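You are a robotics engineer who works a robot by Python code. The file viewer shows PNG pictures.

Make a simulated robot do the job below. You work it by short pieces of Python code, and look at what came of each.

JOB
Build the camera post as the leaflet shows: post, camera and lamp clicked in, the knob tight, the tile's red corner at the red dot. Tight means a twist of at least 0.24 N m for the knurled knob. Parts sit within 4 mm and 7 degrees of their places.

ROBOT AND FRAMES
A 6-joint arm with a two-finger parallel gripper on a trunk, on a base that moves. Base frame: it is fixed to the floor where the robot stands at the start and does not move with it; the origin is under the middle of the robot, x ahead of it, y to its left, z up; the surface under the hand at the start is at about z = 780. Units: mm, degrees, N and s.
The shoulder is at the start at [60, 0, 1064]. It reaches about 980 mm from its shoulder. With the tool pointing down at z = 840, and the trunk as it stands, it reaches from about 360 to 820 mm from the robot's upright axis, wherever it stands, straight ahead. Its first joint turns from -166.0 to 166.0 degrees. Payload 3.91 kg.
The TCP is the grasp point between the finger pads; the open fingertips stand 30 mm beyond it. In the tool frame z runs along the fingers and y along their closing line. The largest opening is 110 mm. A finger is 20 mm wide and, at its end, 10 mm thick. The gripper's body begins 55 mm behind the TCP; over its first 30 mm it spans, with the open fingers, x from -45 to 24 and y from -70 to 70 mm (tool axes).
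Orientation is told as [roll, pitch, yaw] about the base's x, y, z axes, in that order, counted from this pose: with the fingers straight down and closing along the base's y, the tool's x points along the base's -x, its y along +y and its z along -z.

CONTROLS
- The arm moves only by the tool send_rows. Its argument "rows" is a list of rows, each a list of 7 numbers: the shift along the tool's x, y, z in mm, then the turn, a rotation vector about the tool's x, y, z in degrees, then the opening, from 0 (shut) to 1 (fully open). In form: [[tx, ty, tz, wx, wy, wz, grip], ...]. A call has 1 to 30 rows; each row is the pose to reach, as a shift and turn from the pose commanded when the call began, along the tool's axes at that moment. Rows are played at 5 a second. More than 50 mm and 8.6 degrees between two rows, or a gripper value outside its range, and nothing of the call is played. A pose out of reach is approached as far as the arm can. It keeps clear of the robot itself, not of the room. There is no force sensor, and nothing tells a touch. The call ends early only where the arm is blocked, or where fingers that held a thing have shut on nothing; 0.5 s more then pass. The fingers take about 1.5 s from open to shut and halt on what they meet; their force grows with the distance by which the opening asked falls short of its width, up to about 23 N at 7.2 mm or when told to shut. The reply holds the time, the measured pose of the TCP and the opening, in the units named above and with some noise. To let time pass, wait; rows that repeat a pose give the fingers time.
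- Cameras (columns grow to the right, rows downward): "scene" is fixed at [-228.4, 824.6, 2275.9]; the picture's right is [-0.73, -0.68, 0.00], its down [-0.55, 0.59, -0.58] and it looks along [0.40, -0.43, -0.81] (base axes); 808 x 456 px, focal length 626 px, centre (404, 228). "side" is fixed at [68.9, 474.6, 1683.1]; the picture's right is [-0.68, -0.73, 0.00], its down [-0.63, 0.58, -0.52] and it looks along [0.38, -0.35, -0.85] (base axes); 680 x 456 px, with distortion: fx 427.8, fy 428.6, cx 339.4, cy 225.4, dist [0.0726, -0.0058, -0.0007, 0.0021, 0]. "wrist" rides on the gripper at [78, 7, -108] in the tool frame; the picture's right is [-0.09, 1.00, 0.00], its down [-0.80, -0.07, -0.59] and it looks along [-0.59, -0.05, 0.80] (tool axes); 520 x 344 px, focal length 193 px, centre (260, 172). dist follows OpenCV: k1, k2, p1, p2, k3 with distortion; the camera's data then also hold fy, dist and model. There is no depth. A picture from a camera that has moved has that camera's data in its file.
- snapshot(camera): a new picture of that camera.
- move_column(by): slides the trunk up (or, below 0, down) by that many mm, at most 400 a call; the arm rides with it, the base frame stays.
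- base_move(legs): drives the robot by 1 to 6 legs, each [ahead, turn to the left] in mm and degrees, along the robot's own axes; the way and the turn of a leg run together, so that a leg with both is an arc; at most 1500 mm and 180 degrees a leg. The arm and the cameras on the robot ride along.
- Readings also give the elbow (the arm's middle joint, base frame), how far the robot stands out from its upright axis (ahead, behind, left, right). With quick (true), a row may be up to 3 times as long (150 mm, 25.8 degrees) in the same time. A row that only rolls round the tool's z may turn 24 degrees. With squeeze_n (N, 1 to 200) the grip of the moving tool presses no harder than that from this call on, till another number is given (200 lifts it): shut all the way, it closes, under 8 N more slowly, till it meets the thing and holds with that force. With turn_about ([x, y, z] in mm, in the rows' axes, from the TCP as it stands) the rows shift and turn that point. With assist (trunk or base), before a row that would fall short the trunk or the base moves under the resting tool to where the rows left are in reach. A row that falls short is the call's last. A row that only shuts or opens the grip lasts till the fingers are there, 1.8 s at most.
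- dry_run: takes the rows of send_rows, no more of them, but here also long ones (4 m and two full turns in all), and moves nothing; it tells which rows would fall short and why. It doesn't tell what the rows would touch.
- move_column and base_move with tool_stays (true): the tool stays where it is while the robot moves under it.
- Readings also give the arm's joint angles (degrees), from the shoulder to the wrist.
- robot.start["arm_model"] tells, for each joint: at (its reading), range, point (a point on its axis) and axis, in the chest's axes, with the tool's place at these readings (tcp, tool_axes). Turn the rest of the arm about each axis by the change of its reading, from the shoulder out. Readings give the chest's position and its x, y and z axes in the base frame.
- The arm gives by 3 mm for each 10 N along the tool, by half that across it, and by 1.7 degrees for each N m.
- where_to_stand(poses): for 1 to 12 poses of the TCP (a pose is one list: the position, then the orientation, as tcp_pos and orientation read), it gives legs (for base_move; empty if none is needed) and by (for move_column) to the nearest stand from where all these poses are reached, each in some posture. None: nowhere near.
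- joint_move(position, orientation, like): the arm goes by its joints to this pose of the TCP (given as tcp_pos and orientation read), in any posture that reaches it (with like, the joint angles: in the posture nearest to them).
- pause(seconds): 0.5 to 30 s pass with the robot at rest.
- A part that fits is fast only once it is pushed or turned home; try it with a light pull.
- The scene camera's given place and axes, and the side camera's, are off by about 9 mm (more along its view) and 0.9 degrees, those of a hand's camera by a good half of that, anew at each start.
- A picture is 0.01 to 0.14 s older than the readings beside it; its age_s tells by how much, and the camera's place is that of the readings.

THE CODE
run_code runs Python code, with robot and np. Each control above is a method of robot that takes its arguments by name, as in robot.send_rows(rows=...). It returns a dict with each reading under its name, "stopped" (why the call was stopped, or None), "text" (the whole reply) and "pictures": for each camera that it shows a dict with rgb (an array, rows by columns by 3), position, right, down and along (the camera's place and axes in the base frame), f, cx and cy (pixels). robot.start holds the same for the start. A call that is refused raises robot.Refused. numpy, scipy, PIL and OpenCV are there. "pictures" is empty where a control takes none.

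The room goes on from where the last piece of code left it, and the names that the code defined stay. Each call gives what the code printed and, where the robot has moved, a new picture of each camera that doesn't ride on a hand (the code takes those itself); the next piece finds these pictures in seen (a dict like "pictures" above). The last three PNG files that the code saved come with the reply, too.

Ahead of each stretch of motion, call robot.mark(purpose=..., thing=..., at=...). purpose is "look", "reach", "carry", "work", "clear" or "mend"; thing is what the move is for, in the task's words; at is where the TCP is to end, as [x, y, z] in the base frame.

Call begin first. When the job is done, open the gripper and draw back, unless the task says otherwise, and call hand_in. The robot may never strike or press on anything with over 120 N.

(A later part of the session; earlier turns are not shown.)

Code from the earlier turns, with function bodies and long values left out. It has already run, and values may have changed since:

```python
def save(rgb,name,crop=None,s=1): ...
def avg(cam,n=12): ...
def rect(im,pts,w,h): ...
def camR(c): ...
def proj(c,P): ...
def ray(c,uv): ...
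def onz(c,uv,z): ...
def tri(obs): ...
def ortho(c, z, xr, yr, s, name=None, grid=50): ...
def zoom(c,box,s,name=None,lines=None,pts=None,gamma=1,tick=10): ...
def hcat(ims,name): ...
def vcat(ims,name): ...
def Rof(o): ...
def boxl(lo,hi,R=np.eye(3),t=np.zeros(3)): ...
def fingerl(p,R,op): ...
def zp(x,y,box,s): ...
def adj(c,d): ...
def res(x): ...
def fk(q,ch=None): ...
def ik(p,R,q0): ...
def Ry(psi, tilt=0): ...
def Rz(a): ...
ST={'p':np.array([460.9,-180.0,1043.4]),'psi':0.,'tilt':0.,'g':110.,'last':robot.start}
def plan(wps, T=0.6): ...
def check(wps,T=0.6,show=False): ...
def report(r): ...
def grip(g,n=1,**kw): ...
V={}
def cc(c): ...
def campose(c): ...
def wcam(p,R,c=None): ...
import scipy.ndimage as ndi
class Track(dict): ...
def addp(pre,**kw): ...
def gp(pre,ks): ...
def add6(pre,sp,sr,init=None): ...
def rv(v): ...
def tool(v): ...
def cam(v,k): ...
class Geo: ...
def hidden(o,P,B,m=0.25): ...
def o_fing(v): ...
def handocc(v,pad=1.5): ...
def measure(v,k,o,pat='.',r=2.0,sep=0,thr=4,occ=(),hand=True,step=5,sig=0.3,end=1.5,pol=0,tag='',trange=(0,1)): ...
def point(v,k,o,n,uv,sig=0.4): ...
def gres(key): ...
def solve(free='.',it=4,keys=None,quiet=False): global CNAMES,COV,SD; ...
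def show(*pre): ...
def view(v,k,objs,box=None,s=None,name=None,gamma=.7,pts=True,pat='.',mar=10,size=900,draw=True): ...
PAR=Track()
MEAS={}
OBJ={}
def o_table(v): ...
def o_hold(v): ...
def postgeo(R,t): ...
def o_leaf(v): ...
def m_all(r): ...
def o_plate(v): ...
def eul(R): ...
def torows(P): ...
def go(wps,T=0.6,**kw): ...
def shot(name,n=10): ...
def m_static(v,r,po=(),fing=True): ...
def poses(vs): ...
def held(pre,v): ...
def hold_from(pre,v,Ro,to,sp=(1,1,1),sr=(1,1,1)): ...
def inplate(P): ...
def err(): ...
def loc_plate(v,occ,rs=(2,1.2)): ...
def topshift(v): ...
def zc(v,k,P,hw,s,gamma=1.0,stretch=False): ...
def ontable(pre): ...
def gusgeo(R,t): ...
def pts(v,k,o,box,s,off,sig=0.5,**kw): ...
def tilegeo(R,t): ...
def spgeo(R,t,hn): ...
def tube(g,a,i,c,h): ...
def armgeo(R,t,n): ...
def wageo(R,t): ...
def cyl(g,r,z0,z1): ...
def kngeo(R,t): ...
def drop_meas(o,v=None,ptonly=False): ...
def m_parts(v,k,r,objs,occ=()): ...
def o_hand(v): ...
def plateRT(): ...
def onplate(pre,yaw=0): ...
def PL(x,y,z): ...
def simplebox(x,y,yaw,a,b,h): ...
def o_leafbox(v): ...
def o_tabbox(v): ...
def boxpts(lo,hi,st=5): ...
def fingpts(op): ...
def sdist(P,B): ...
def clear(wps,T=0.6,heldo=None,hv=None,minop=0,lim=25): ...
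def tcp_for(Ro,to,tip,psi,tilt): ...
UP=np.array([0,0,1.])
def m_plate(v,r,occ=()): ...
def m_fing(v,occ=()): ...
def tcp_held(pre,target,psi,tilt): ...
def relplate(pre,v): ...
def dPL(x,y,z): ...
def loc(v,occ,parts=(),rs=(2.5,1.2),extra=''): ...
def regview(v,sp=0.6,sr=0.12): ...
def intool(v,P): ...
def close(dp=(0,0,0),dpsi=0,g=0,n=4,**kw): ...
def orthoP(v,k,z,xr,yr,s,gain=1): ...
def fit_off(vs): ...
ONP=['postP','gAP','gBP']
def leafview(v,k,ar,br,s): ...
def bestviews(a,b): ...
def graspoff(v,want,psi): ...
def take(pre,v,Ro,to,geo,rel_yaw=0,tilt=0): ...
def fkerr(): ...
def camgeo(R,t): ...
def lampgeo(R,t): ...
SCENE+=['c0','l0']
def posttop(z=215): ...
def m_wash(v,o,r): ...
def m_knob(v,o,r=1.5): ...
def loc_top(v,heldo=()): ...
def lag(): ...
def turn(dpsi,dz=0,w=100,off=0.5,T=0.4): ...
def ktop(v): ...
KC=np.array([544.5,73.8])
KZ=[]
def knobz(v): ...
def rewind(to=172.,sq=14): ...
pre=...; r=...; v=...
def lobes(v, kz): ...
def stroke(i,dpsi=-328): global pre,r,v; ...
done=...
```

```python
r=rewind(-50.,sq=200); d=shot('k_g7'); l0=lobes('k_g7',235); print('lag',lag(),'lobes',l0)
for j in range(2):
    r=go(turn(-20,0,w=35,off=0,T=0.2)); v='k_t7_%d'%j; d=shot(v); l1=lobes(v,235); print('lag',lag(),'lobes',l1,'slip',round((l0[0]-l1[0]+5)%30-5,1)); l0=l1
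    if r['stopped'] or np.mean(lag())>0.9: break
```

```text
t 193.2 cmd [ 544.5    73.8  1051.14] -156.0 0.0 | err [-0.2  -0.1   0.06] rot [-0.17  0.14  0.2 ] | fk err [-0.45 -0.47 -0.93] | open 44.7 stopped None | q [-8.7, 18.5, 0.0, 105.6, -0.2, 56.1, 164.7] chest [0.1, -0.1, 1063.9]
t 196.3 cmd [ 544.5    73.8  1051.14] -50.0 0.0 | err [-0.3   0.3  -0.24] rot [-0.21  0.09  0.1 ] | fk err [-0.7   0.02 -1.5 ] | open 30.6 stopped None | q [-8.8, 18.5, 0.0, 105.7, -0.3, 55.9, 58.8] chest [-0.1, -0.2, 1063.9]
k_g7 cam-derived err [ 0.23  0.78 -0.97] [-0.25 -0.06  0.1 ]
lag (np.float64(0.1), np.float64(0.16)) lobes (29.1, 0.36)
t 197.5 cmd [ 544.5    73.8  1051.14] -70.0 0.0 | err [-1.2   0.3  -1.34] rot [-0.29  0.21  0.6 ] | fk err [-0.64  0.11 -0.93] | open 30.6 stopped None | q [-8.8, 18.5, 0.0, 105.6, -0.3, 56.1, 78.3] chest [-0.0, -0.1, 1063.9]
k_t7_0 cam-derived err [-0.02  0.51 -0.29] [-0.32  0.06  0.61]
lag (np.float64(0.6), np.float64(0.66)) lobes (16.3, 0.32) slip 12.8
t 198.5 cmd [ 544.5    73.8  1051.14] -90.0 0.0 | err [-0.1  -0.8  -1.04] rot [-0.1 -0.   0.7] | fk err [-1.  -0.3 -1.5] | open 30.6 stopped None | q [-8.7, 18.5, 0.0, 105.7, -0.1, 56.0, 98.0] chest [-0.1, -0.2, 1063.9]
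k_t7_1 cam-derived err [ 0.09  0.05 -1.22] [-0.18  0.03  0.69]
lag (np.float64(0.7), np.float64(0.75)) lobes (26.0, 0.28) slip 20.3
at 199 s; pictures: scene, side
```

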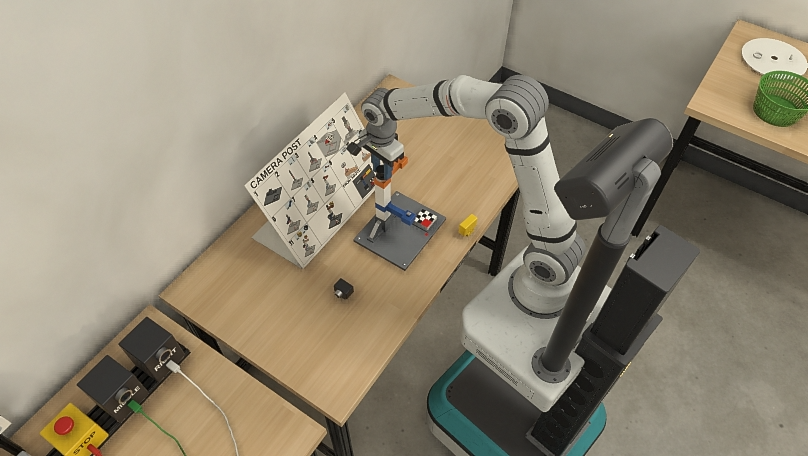

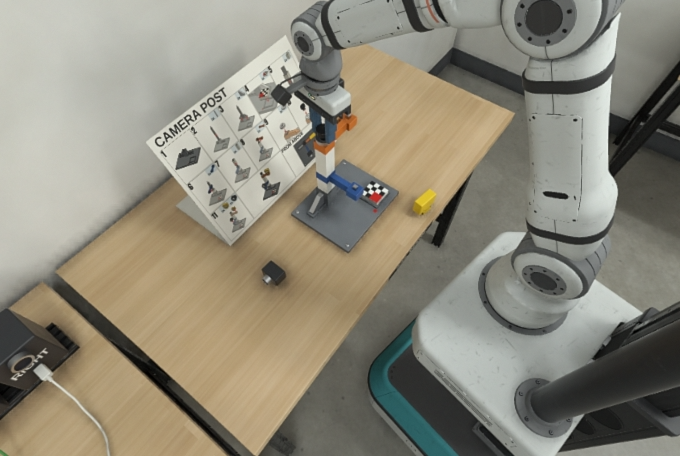

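```python
addp('kP',x=(0.17,.3),y=(0,.3),z=(234.5,1),a=(0,0),b=(0,0),c=(0,0)); OBJ['kP']=lambda v:kngeo(*onplate('kP',0)); SCENE.append('kP'); ONP.append('kP')
pc=ST['p']+dPL(-3,25,50)
robot.mark(purpose='clear',thing='knob',at=[float(x) for x in pc])
r=grip(62); print('lag',lag())
P=clear([dict(p=pc,v=130)],T=0.4,lim=40); r=go(P); v='k_rel'; d=shot(v)
addp('bQ',x=(0,.4),y=(0,.4),z=(102,.7),a=(0,.7),b=(-.5,1.5),c=(0,1.5)); OBJ['bQ']=lambda v:armgeo(*onplate('bQ',180),'blu')
addp('oQ',x=(0,.4),y=(0,.4),z=(204,.7),a=(1,1.5),b=(0,.7),c=(0,1.5)); OBJ['oQ']=lambda v:armgeo(*onplate('oQ',-90),'ora')
for L in(SCENE,ONP): L[L.index('bP')]='bQ'; L[L.index('oP')]='oQ'
def others(o): return [x for x in ONP if x!=o]
for vv in('k_g7','k_t7_1','k_rel'): loc(vv,ONP,['tP','l0','c0'],rs=(3,2,1.2))
for r_ in(2.5,1.5,1.2):
    for vv,k in(('k_g7','W'),('k_t7_1','W'),('k_rel','W'),('k_rel','S'),('k_rel','C')):
        for o in('bQ','oQ'): m_parts(vv,k,r_,[o],occ=others(o))
    solve('bQ|oQ',it=2)
show('bQ','oQ','blu','ora')
def peg(o): g=OBJ[o]('start'); return inplate(g.P['gbC']),inplate(g.P['ptC'])
print(peg('bQ'),peg('oQ'))
hcat([view(v,'W',['bQ','oQ','kP'],(160,70,300,190),6,gamma=.7),view(v,'S',['bQ','oQ','kP'],size=720,gamma=.7)],'a.png');
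```

```text
t 199.4 cmd [ 544.5    73.8  1051.14] -90.0 0.0 | err [ 0.3  -0.6  -0.54] rot [-0.1  0.1  0.2] | fk err [-0.6  -0.15 -0.93] | open 62.1 stopped None | q [-8.7, 18.5, 0.0, 105.6, -0.1, 56.1, 98.5] chest [-0.0, -0.1, 1063.9]
lag (np.float64(0.2), np.float64(0.25))
5 rows; q min [-11.67  15.12   0.   101.83   0.01  56.64  98.98] max [ -8.98  18.12   0.   105.24   0.01  63.05 101.66] end [-11.67  15.12   0.   101.83   0.01  63.05 101.66] max step [0.98 1.11 0.   1.23 0.   2.33 0.98]
{'fing-postP': (27.1, 2), 'fing-oP': (20.5, 1), 'fing-wP': (15.1, 1), 'fing-kP': (12.7, 2)}
t 200.9 cmd [ 537.47   97.98 1101.14] -90.0 0.0 | err [-0.17  0.32 -1.84] rot [-0.1  0.1  0.2] | fk err [-0.2   0.42 -1.54] | open 62.1 stopped None | q [-11.7, 15.2, 0.0, 102.0, -0.1, 62.9, 101.6] chest [0.1, -0.1, 1063.9]
k_rel cam-derived err [ 0.35  0.77 -1.11] [-0.2   0.02  0.12]
k_g7         fit-cmd [0.31 0.7  0.01] [-0.26 -0.01  0.07] cam [ 0.28  0.9  -0.55] [-0.24 -0.18  0.04] fk [-0.7   0.02 -1.5 ] [-0.27  0.06  0.16]
k_t7_1       fit-cmd [0.2  0.25 0.12] [-0.07  0.    0.55] cam [ 0.44 -0.65 -1.25] [-0.24 -0.13  0.63] fk [-1.  -0.3 -1.5] [-0.12  0.19  0.75]
k_rel        fit-cmd [ 0.19  1.37 -0.5 ] [-0.13 -0.02  0.11] cam [-0.82 -0.56 -0.87] [-0.29 -0.04  0.1 ] fk [-0.2   0.42 -1.54] [-0.11  0.08  0.14]
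n 221 med|r| 0.42 step 0.093
n 220 med|r| 0.39 step 0.041
n 217 med|r| 0.35 step 0.029
bQ x=-0.02(0.14) y=0.01(0.19) z=102.39(0.48) a=0.09(0.30) b=-0.27(0.43) c=-0.08(0.16)
oQ x=-0.33(0.20) y=0.14(0.22) z=204.23(0.44) a=1.19(0.39) b=-0.11(0.54) c=0.29(0.18)
blu a=16.05(0.03) i=10.05(0.05) c=1.99(0.11) h=21.51(0.07) L=84.80(0.12) w=6.90(0.04) hs=20.91(0.09) pa=14.07(0.05) pw=14.52(0.05) hp=20.93(0.21) ga=5.01(0.20) gw=5.36(0.21) gh=7.94(0.26) go=0.20(0.21)
ora a=16.07(0.04) i=10.04(0.05) c=2.09(0.12) h=21.50(0.13) L=84.71(0.24) w=6.72(0.06) hs=20.85(0.18) pa=14.52(0.13) pw=14.30(0.09) hp=20.49(0.26) ga=4.69(0.27) gw=5.16(0.19) gh=8.21(0.33) go=0.36(0.22)
(array([-85.11,   0.1 , 122.92]), array([-84.92,   0.1 , 122.93])) (array([  0.06, -85.33, 222.96]), array([  0.05, -84.97, 222.96]))
k_rel W box (160, 70, 300, 190) s 6
k_rel S box [303, 100, 373, 210] s 6
at 201 s; pictures: scene, side, a.png
```

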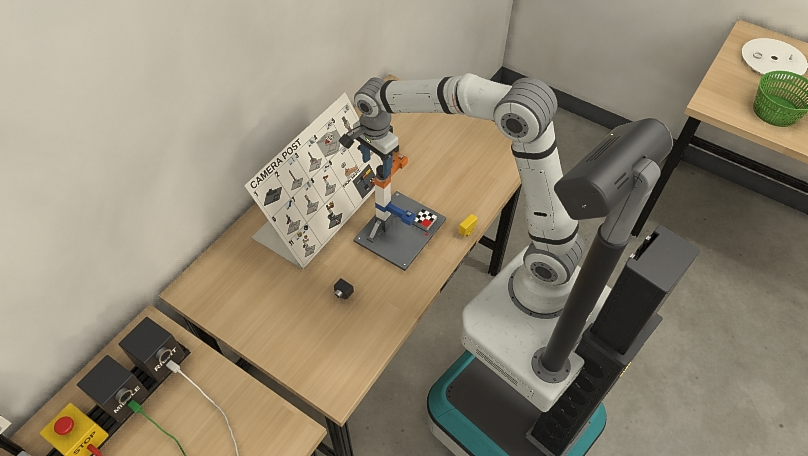

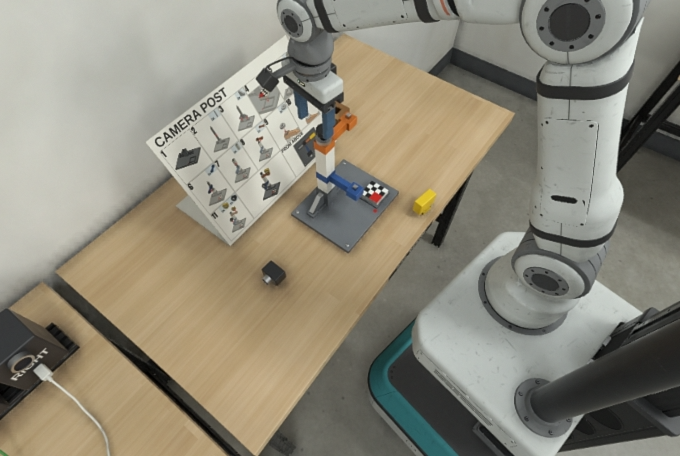

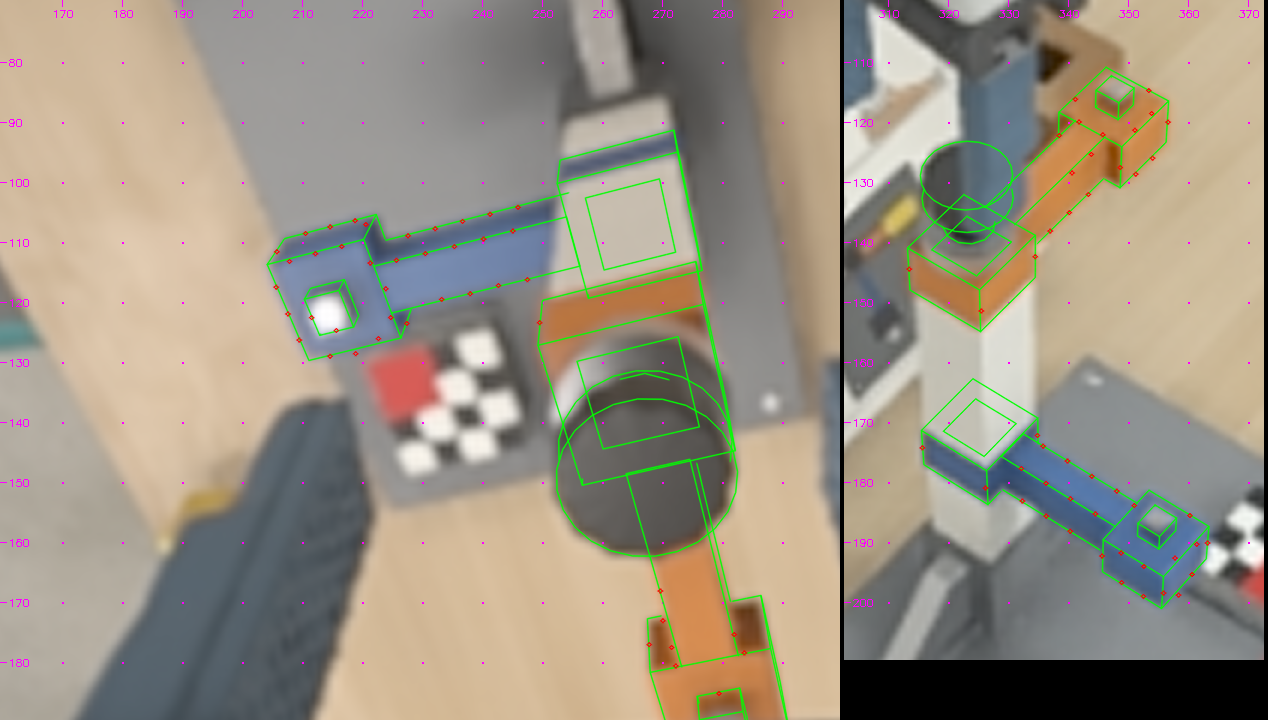

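```python
psi=PAR['c0.yaw']-180; pC=tcp_for(Rz(psi),ontable('c0')[1],[0,0,14],psi,0)
wp=[dict(p=ST['p']+dPL(-18,70,-12),v=190,g=66),dict(p=pC+UP*60,psi=psi),dict(p=pC+[1,0,0.7],v=80)]
P=clear(wp,lim=40)
robot.mark(purpose='reach',thing='camera',at=[float(x) for x in pC])
r=go(P); v='c_at'; d=shot(v)
loc(v,ONP,['c0'],rs=(3,2,1.2)); e,dy=graspoff(v,pC,psi); print(intool(v,ontable('c0')[1]))
view(v,'W',['c0'],(190,90,330,190),8,'a.png',gamma=.5);
```

```text
15 rows; q min [-36.79  14.72   0.   102.17   0.01  29.32 102.4 ] max [-12.41  42.3    0.   110.02   0.02  62.83 120.57] end [-36.76  42.3    0.   108.38   0.02  29.32 120.54] max step [3.57 3.76 0.   1.74 0.   4.28 3.14]
{'fing-kP': (34.2, 1), 'fing-c0': (9.8, 15), 'fing-table_': (14.7, 15)}
t 204.4 cmd [469.37 305.28 825.14] -83.8 0.0 | err [-2.37 -2.18  0.26] rot [-0.1  -0.01  0.3 ] | fk err [-1.38 -1.57 -0.47] | open 65.4 stopped None | q [-36.7, 42.2, 0.0, 108.8, -0.2, 29.1, 120.4] chest [-0.0, -0.0, 1063.9]
c_at cam-derived err [-0.83 -1.22 -0.01] [-0.16 -0.09  0.21]
c_at         fit-cmd [-0.72 -0.58  0.19] [-0.17 -0.14  0.16] cam [-1.66 -2.01  0.28] [-0.17 -0.2   0.15] fk [-1.38 -1.57 -0.47] [-0.15  0.02  0.27]
grasp offset [-0.28  0.58 -0.89] dyaw -0.16
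[ 0.75 -0.31 44.89]
c_at W box (190, 90, 330, 190) s 8
at 204 s; pictures: scene, side, a.png
```

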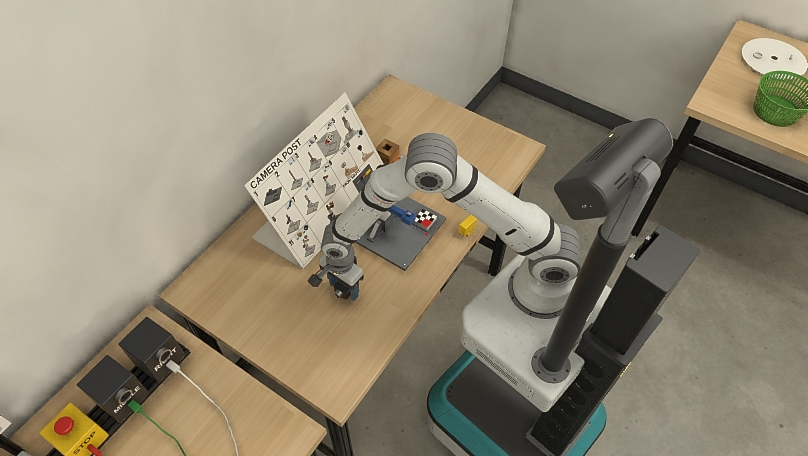

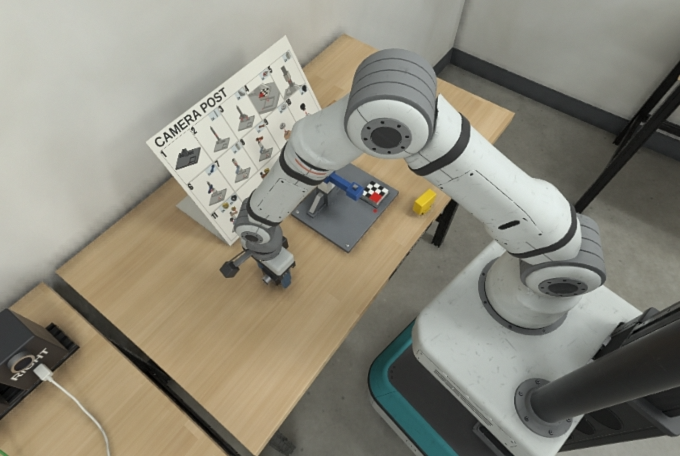

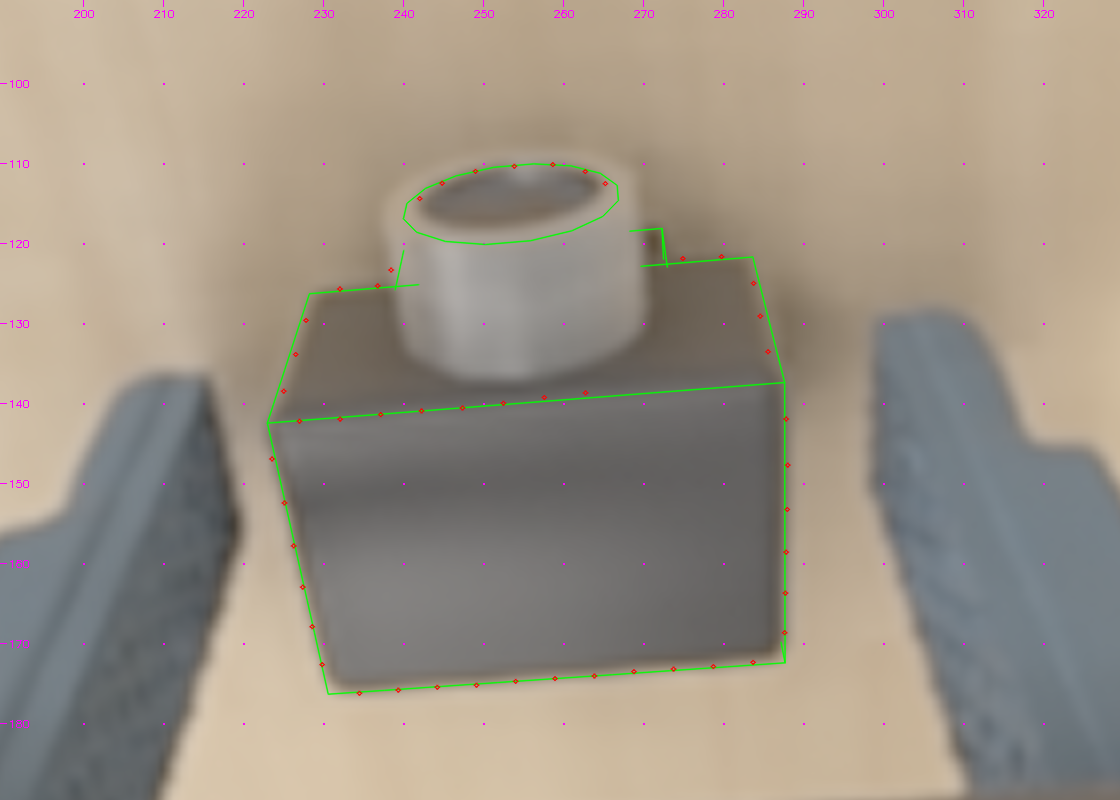

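```python
r=grip(0,n=2); v='c_grip'; d=shot(v)
loc(v,ONP+['c0'],[])
take('cH',v,*ontable('c0'),camgeo,180,0); SCENE.remove('c0')
assert 41<r['opening']<47
PY=PAR['P.yaw']; pg=(peg('bQ')[0]+peg('bQ')[1])/2
wp=[dict(p=ST['p']+[0,-3,40],v=130),dict(p=tcp_held('cH',PL(pg[0]-5,pg[1]+45,pg[2]+32),PY,0),psi=PY,v=170),dict(p=tcp_held('cH',PL(*(pg+[0,0,33])),PY,0),v=100),dict(p=tcp_held('cH',PL(*(pg+[0,0,15])),PY,0),v=45)]
P=clear(wp,heldo='cH',hv=v,minop=44,lim=35)
```

```text
t 205.5 cmd [469.37 305.28 825.14] -83.8 0.0 | err [-0.87 -0.68 -1.44] rot [-0.1  -0.01  0.3 ] | fk err [-1.1  -1.25 -0.99] | open 45.5 stopped None | q [-36.7, 42.3, 0.0, 108.7, -0.1, 29.1, 120.3] chest [-0.0, -0.1, 1063.9]
c_grip cam-derived err [-0.55 -0.9  -0.53] [-0.13 -0.07  0.23]
c_grip       fit-cmd [-0.33 -0.55 -0.45] [-0.13 -0.08  0.26] cam [-1.27 -1.68 -0.24] [-0.16 -0.19  0.17] fk [-1.1  -1.25 -0.99] [-0.11  0.05  0.28]
cH x=0.43(0.24) y=-0.25(0.19) z=44.14(0.29) a=-0.36(0.31) b=0.28(0.31) c=0.61(0.26)
origin [468.8  305.03 780.55]
21 rows; q min [-36.73  14.35   0.   108.47   0.01  29.75  -0.76] max [ -8.61  41.78   0.   125.77   0.02  40.31 120.52] end [ -8.61  16.44   0.   125.77   0.01  37.78  -0.76] max step [2.54 2.39 0.   1.88 0.   1.34 9.79]
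{'fing-table_': (16.2, 1), 'held-table_': (1.9, 1), 'hand-oQ': (24.7, 21), 'hand-wP': (22.5, 21), 'hand-kP': (23.7, 21), 'fing-bQ': (26.8, 21), 'held-bQ': (7.0, 21), 'hand-postP': (33.3, 21)}
at 206 s; pictures: scene, side
```

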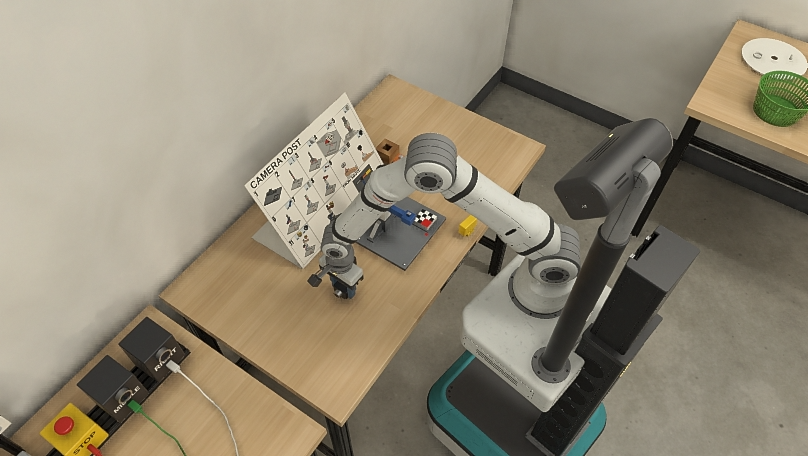

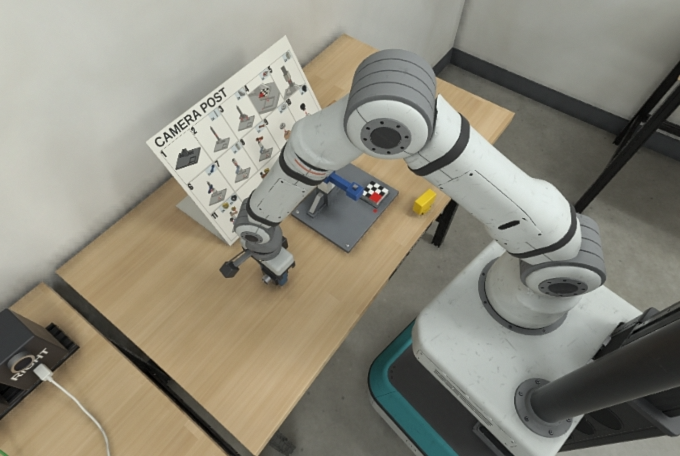

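```python
robot.mark(purpose='carry',thing='camera',at=[float(x) for x in tcp_held('cH',PL(*pg),PY,0)])
r=go(P); v='c_over'; d=shot(v)
loc(v,ONP+['cH'],['tP','l0','gAP','gBP'],rs=(3,2,1.2)); measure(v,'W','cH','b',r=1.5,sep=2,thr=7,sig=.35); m_parts(v,'W',1.5,['bQ'],occ=['cH'])
solve('v_c_over|cH|bQ',it=2); show('cH','bQ'); q=relplate('cH',v); pg=(peg('bQ')[0]+peg('bQ')[1])/2; e=pg-q; print(e)
hcat([view(v,'W',['cH','bQ'],(200,80,310,190),7,gamma=.6),view(v,'S',['cH','bQ'],size=770,gamma=.7)],'a.png');
```

```text
t 210.2 cmd [461.2   60.12 962.51] 9.4 0.0 | err [-0.7  -0.12 -0.51] rot [-0.26  0.36 -0.16] | fk err [-0.41 -0.78 -0.59] | open 45.5 stopped None | q [-8.5, 16.6, 0.0, 125.7, -0.2, 38.1, -0.7] chest [0.1, -0.1, 1063.9]
c_over cam-derived err [ 0.47 -0.2  -0.36] [-0.05  0.39 -0.11]
c_over       fit-cmd [ 0.25 -0.15 -0.33] [-0.13  0.35 -0.05] cam [ 0.45 -0.41 -0.48] [ 0.09  0.41 -0.22] fk [-0.41 -0.78 -0.59] [-0.19  0.38 -0.01]
n 328 med|r| 0.43 step 0.052
cH x=0.46(0.19) y=-0.13(0.17) z=44.17(0.24) a=-0.46(0.29) b=0.39(0.21) c=0.59(0.21)
bQ x=-0.05(0.11) y=0.04(0.17) z=102.53(0.41) a=0.11(0.29) b=-0.54(0.40) c=-0.02(0.15)
cH c_over in plate [-84.88  -0.01 137.55] yaw,pitch,roll [-179.5    -0.04   -0.37] up [ 0.04 -0.37]
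[ -0.26   0.04 -14.89]
c_over W box (200, 80, 310, 190) s 7
c_over S box [305, 152, 378, 210] s 10
at 210 s; pictures: scene, side, a.png
```

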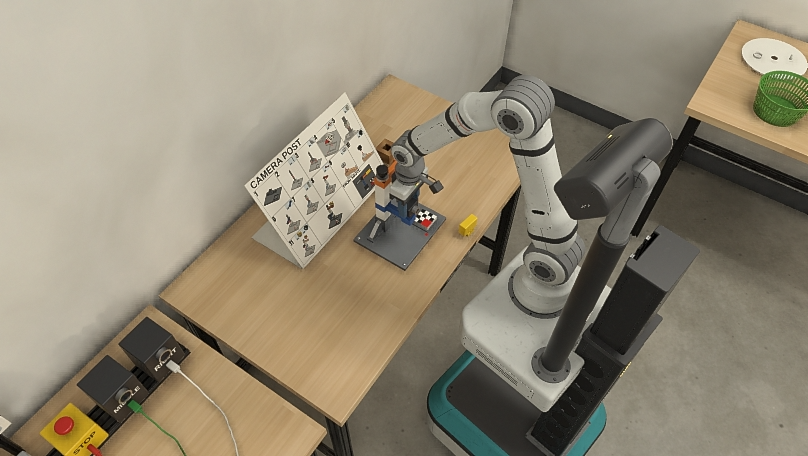

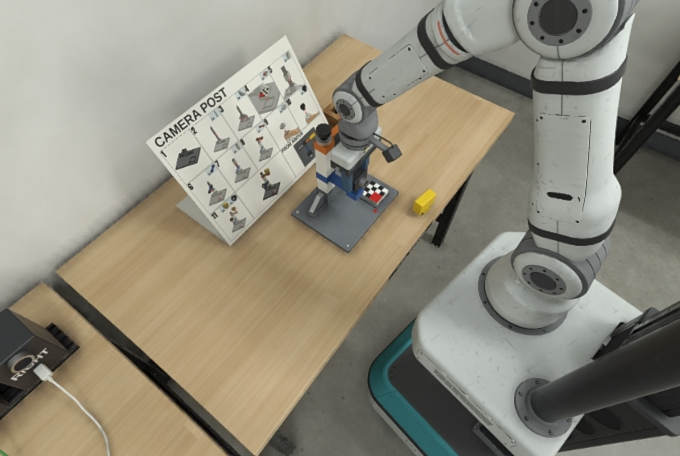

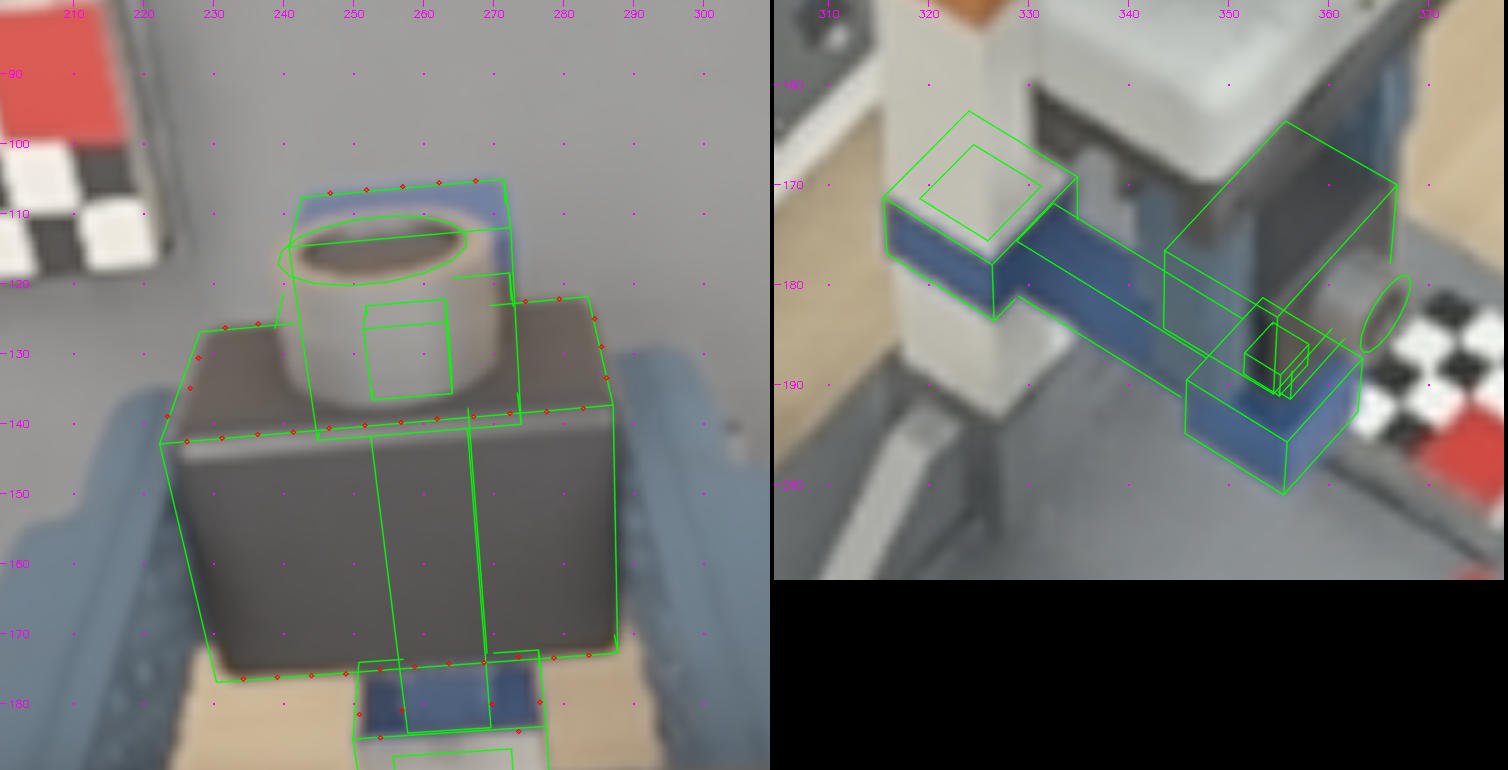

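```python
p=ST['p'].copy()
r=go([dict(p=p+dPL(e[0],e[1],-12),v=22)],T=0.4)
if fkerr()[2]<3 and not r['stopped']:
    robot.mark(purpose='work',thing='camera',at=[float(x) for x in p+dPL(*e)])
    r=go([dict(p=p+dPL(e[0],e[1],e[2]-5),v=15)],T=0.2)
v='c_press'; d=shot(v)
def chk(v,pre):
    loc(v,ONP+[pre],['tP','gAP','gBP']+(['l0'] if 'l0' in SCENE else []),rs=(3,2,1.2)); return relplate(pre,v)
q1=chk(v,'cH')
hcat([view(v,'W',['cH','bQ'],(200,80,310,190),7,gamma=.6,pts=False),view(v,'S',['cH','bQ'],size=770,gamma=.6,draw=False)],'a.png');
```

```text
t 211.4 cmd [460.94  60.11 950.51] 9.4 0.0 | err [-0.54  0.99 -0.51] rot [-0.26  0.36 -0.16] | fk err [-0.39 -0.06 -0.72] | open 45.5 stopped None | q [-8.6, 18.0, 0.0, 126.2, -0.2, 36.2, -0.5] chest [-0.0, -0.1, 1063.9]
t 212.4 cmd [460.94  60.11 942.62] 9.4 0.0 | err [-2.14 -0.81  3.38] rot [-0.15 -0.33  0.04] | fk err [-1.99 -1.55  2.48] | open 45.5 stopped None | q [-8.5, 18.3, 0.0, 126.8, -0.1, 34.8, -0.7] chest [-1.0, -1.0, 1063.9]
c_press cam-derived err [-1.14 -0.86  2.66] [ 0.05 -0.18 -0.11]
c_press      fit-cmd [-0.84 -0.18  3.38] [-0.01 -0.25 -0.06] cam [-1.23 -0.88  2.43] [ 0.14 -0.26 -0.13] fk [-1.99 -1.55  2.48] [-0.05 -0.11 -0.09]
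cH c_press in plate [-85.97   0.18 121.39] yaw,pitch,roll [-179.47    0.63   -0.4 ] up [-0.63 -0.4 ]
c_press W box (200, 80, 310, 190) s 7
c_press S box [305, 152, 378, 210] s 10
at 212 s; pictures: scene, side, a.png
```

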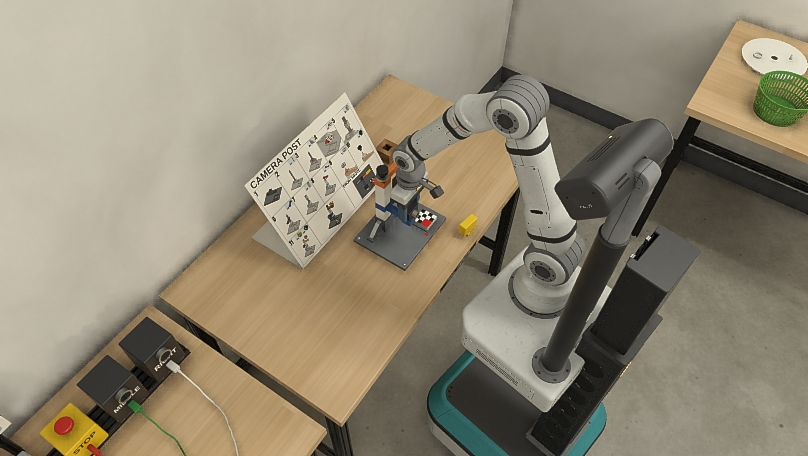

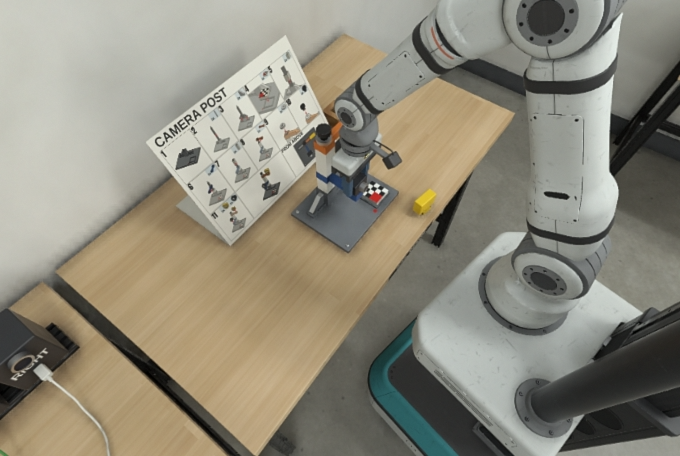

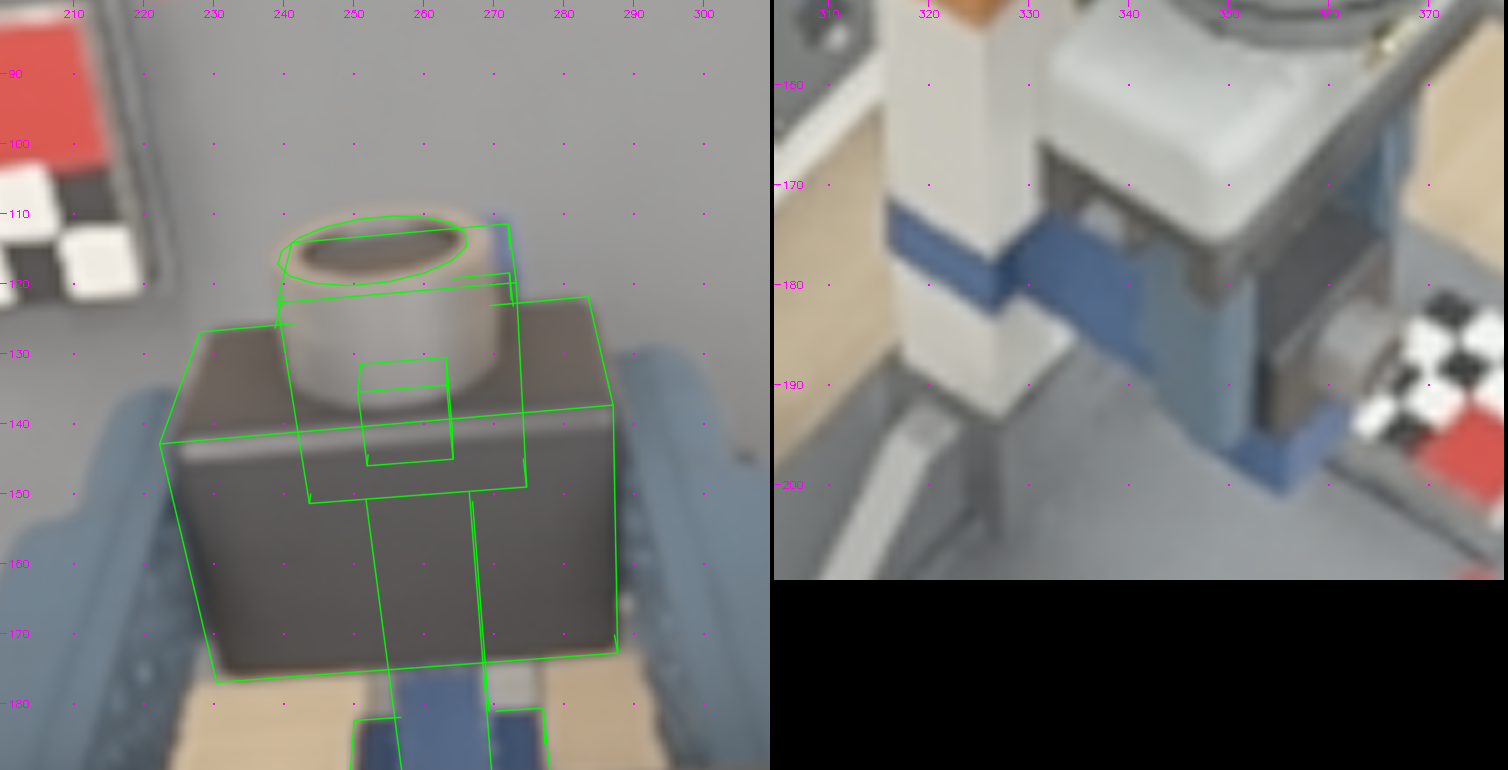

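```python
r=go([dict(p=p+dPL(e[0],e[1],e[2]+4.5),v=22)],T=0.2)
v='c_pull'; d=shot(v); q2=chk(v,'cH')
hcat([view(v,'W',['cH','bQ'],(200,80,310,190),7,gamma=.6,pts=False),view(v,'S',['cH','bQ'],(305,152,378,210),10,gamma=.6,draw=False)],'a.png');
```

```text
t 213.4 cmd [460.94  60.11 952.12] 9.4 0.0 | err [-0.34 -1.41 -3.22] rot [-0.24  0.87 -0.06] | fk err [-0.58  0.09 -3.99] | open 45.5 stopped None | q [-8.5, 18.1, 0.0, 126.1, 0.0, 36.7, -0.9] chest [0.9, 0.5, 1062.5]
c_pull cam-derived err [ 0.09  0.69 -3.34] [-0.08  0.85 -0.05]
c_pull       fit-cmd [ 0.12  0.29 -2.68] [-0.18  0.82 -0.05] cam [-0.35  0.5  -1.72] [-0.02  0.8  -0.13] fk [-0.58  0.09 -3.99] [-0.14  0.89  0.03]
cH c_pull in plate [-85.78   0.49 124.84] yaw,pitch,roll [-179.47   -0.45   -0.42] up [ 0.46 -0.41]
c_pull W box (200, 80, 310, 190) s 7
c_pull S box (305, 152, 378, 210) s 10
at 213 s; pictures: scene, side, a.png
```

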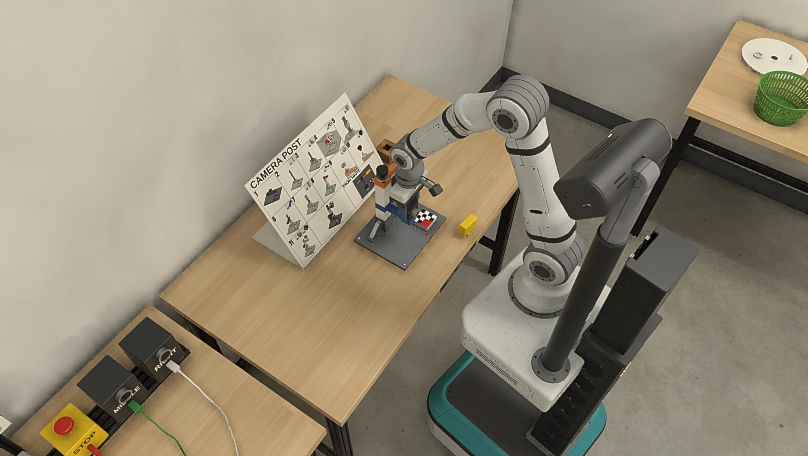

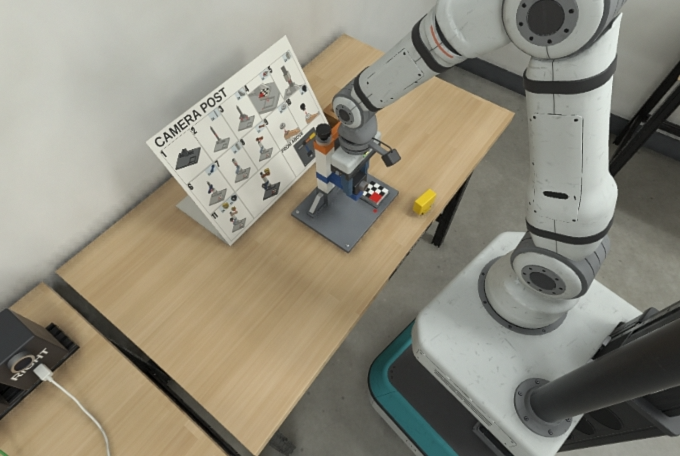

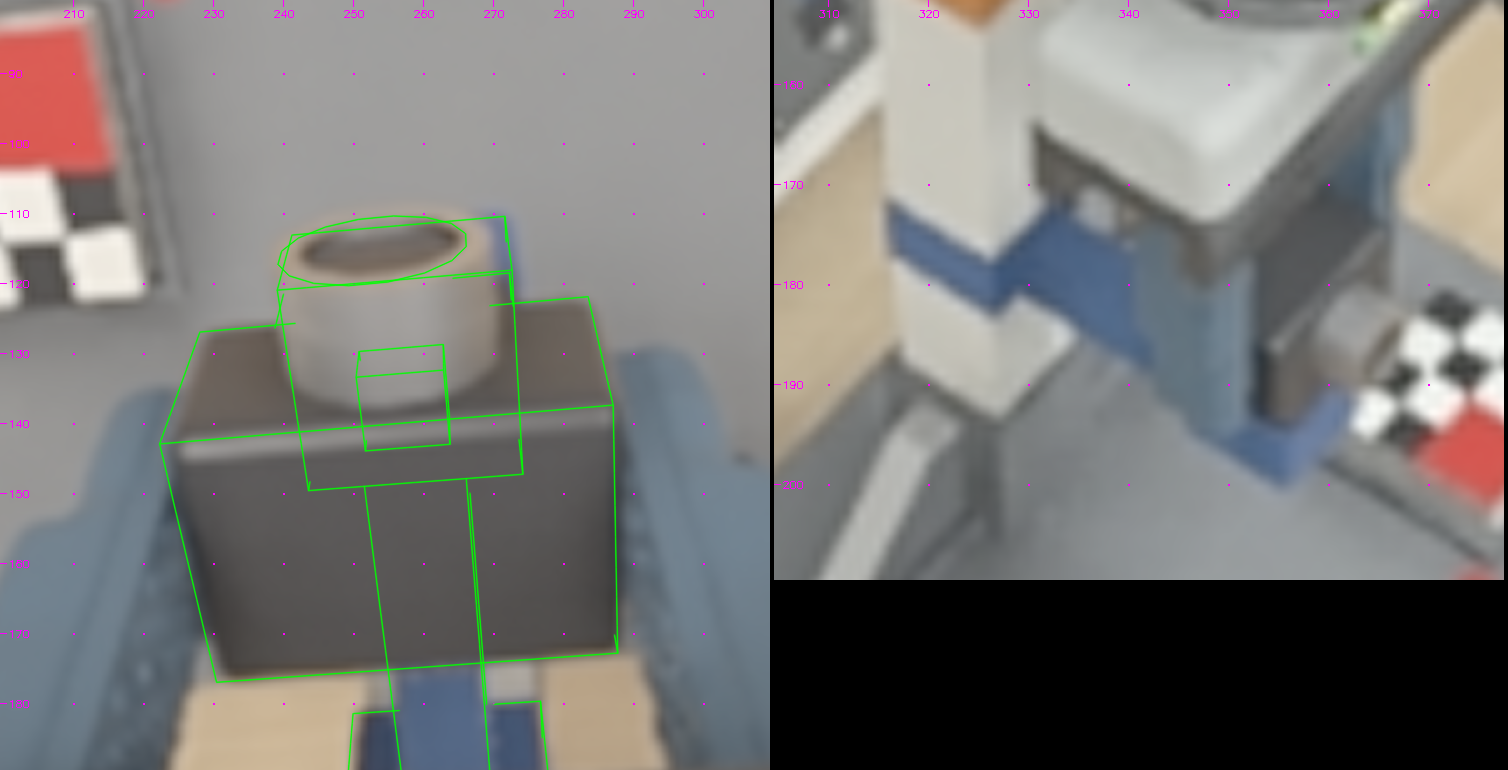

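```python
addp('cP',x=(-85.1,.7),y=(0,.7),z=(122.7,1),a=(0,.7),b=(-.5,1),c=(0,1.5)); OBJ['cP']=lambda v:camgeo(*onplate('cP',180)); SCENE.append('cP'); ONP.append('cP')
pn=p+dPL(*e); pc=pn+dPL(-22,0,58)
robot.mark(purpose='clear',thing='camera',at=[float(x) for x in pc])
ST['g']=66.
P=clear([dict(p=pn,t=0.2),dict(t=0.6),dict(p=pc,v=120)],T=0.4,lim=30); r=go(P); v='c_rel'; d=shot(v)
loc(v,ONP,['tP','gAP','gBP','l0'])
for r_ in(2,1.2): measure(v,'W','cP','b',r=r_,sep=2,thr=7,sig=.35); solve('cP',it=2)
show('cP')
ims=[zoom(V[x]['S'],(312,105,362,160),7,gamma=.7) for x in('o_in','o_rel','w_rel','k_t5','k_t6','k_t7_1','k_rel','c_rel')]; vcat([hcat(ims[:4],None),hcat(ims[4:],None)],'a.png')
for x in('o_in','o_rel','w_rel','k_at','k_t4','k_t5','k_t6','k_t7_1','k_rel','c_at','c_press','c_pull','c_rel'):
    key=(x,'S','oQ','tmp'); measure(x,'S','oQ','pb[RN]',r=1.5,thr=5,tag='tmp',step=3,end=1)
    if key in MEAS: print(x,MEAS[key]['n'],gres(key)*MEAS[key]['sig']); MEAS.pop(key)
```

```text
9 rows; q min [ -8.62   9.21   0.   126.29   0.01  35.43  -0.8 ] max [ -8.58  18.14   0.   127.21   0.01  43.58  -0.76] end [ -8.58   9.21   0.   127.21   0.01  43.58  -0.8 ] max step [0.02 3.21 0.   0.31 0.   2.9  0.01]
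{'hand-oQ': (22.3, 1), 'hand-wP': (22.6, 1), 'hand-kP': (23.9, 1), 'fing-bQ': (23.2, 4), 'fing-cP': (10.4, 7), 'hand-postP': (29.4, 4), 'hand-s2P': (29.4, 4)}
t 215.6 cmd [ 439.23   56.53 1005.62] 9.4 0.0 | err [-0.93  0.07 -0.72] rot [-0.15  0.28 -0.06] | fk err [-0.19  0.38  0.07] | open 66.4 stopped None | q [-8.6, 9.3, 0.0, 127.2, -0.2, 43.7, -0.6] chest [0.1, 0.1, 1064.3]
c_rel cam-derived err [0.69 0.73 0.28] [-0.05  0.1  -0.11]
c_rel        fit-cmd [0.43 0.72 0.97] [-0.07  0.13 -0.08] cam [ 0.64 -0.03  0.13] [ 0.07  0.02 -0.19] fk [-0.19  0.38  0.07] [-0.17  0.18 -0.02]
n 31 med|r| 0.48 step 0.187
n 32 med|r| 0.32 step 0.01
cP x=-84.84(0.38) y=0.53(0.35) z=123.97(0.53) a=-0.18(0.54) b=-0.83(0.45) c=-0.42(0.45)
o_rel ['pbR', 'pbR', 'pbR'] [-0.33 -0.59 -0.67]
w_rel ['pbR', 'pbR', 'pbR'] [-0.29 -0.6  -0.61]
k_at ['pbR', 'pbR', 'pbR'] [-0.29 -0.59 -0.65]
k_t4 ['pbR', 'pbR', 'pbR'] [-0.27 -0.56 -0.62]
k_t5 ['pbR', 'pbR', 'pbR'] [-0.25 -0.48 -0.51]
k_t6 ['pbR', 'pbR', 'pbR'] [-0.18 -0.31 -0.26]
k_t7_1 ['pbR', 'pbR', 'pbR'] [-0.15 -0.27 -0.25]
k_rel ['pbR', 'pbR', 'pbR'] [-0.13 -0.3  -0.28]
at 216 s; pictures: scene, side, a.png
```

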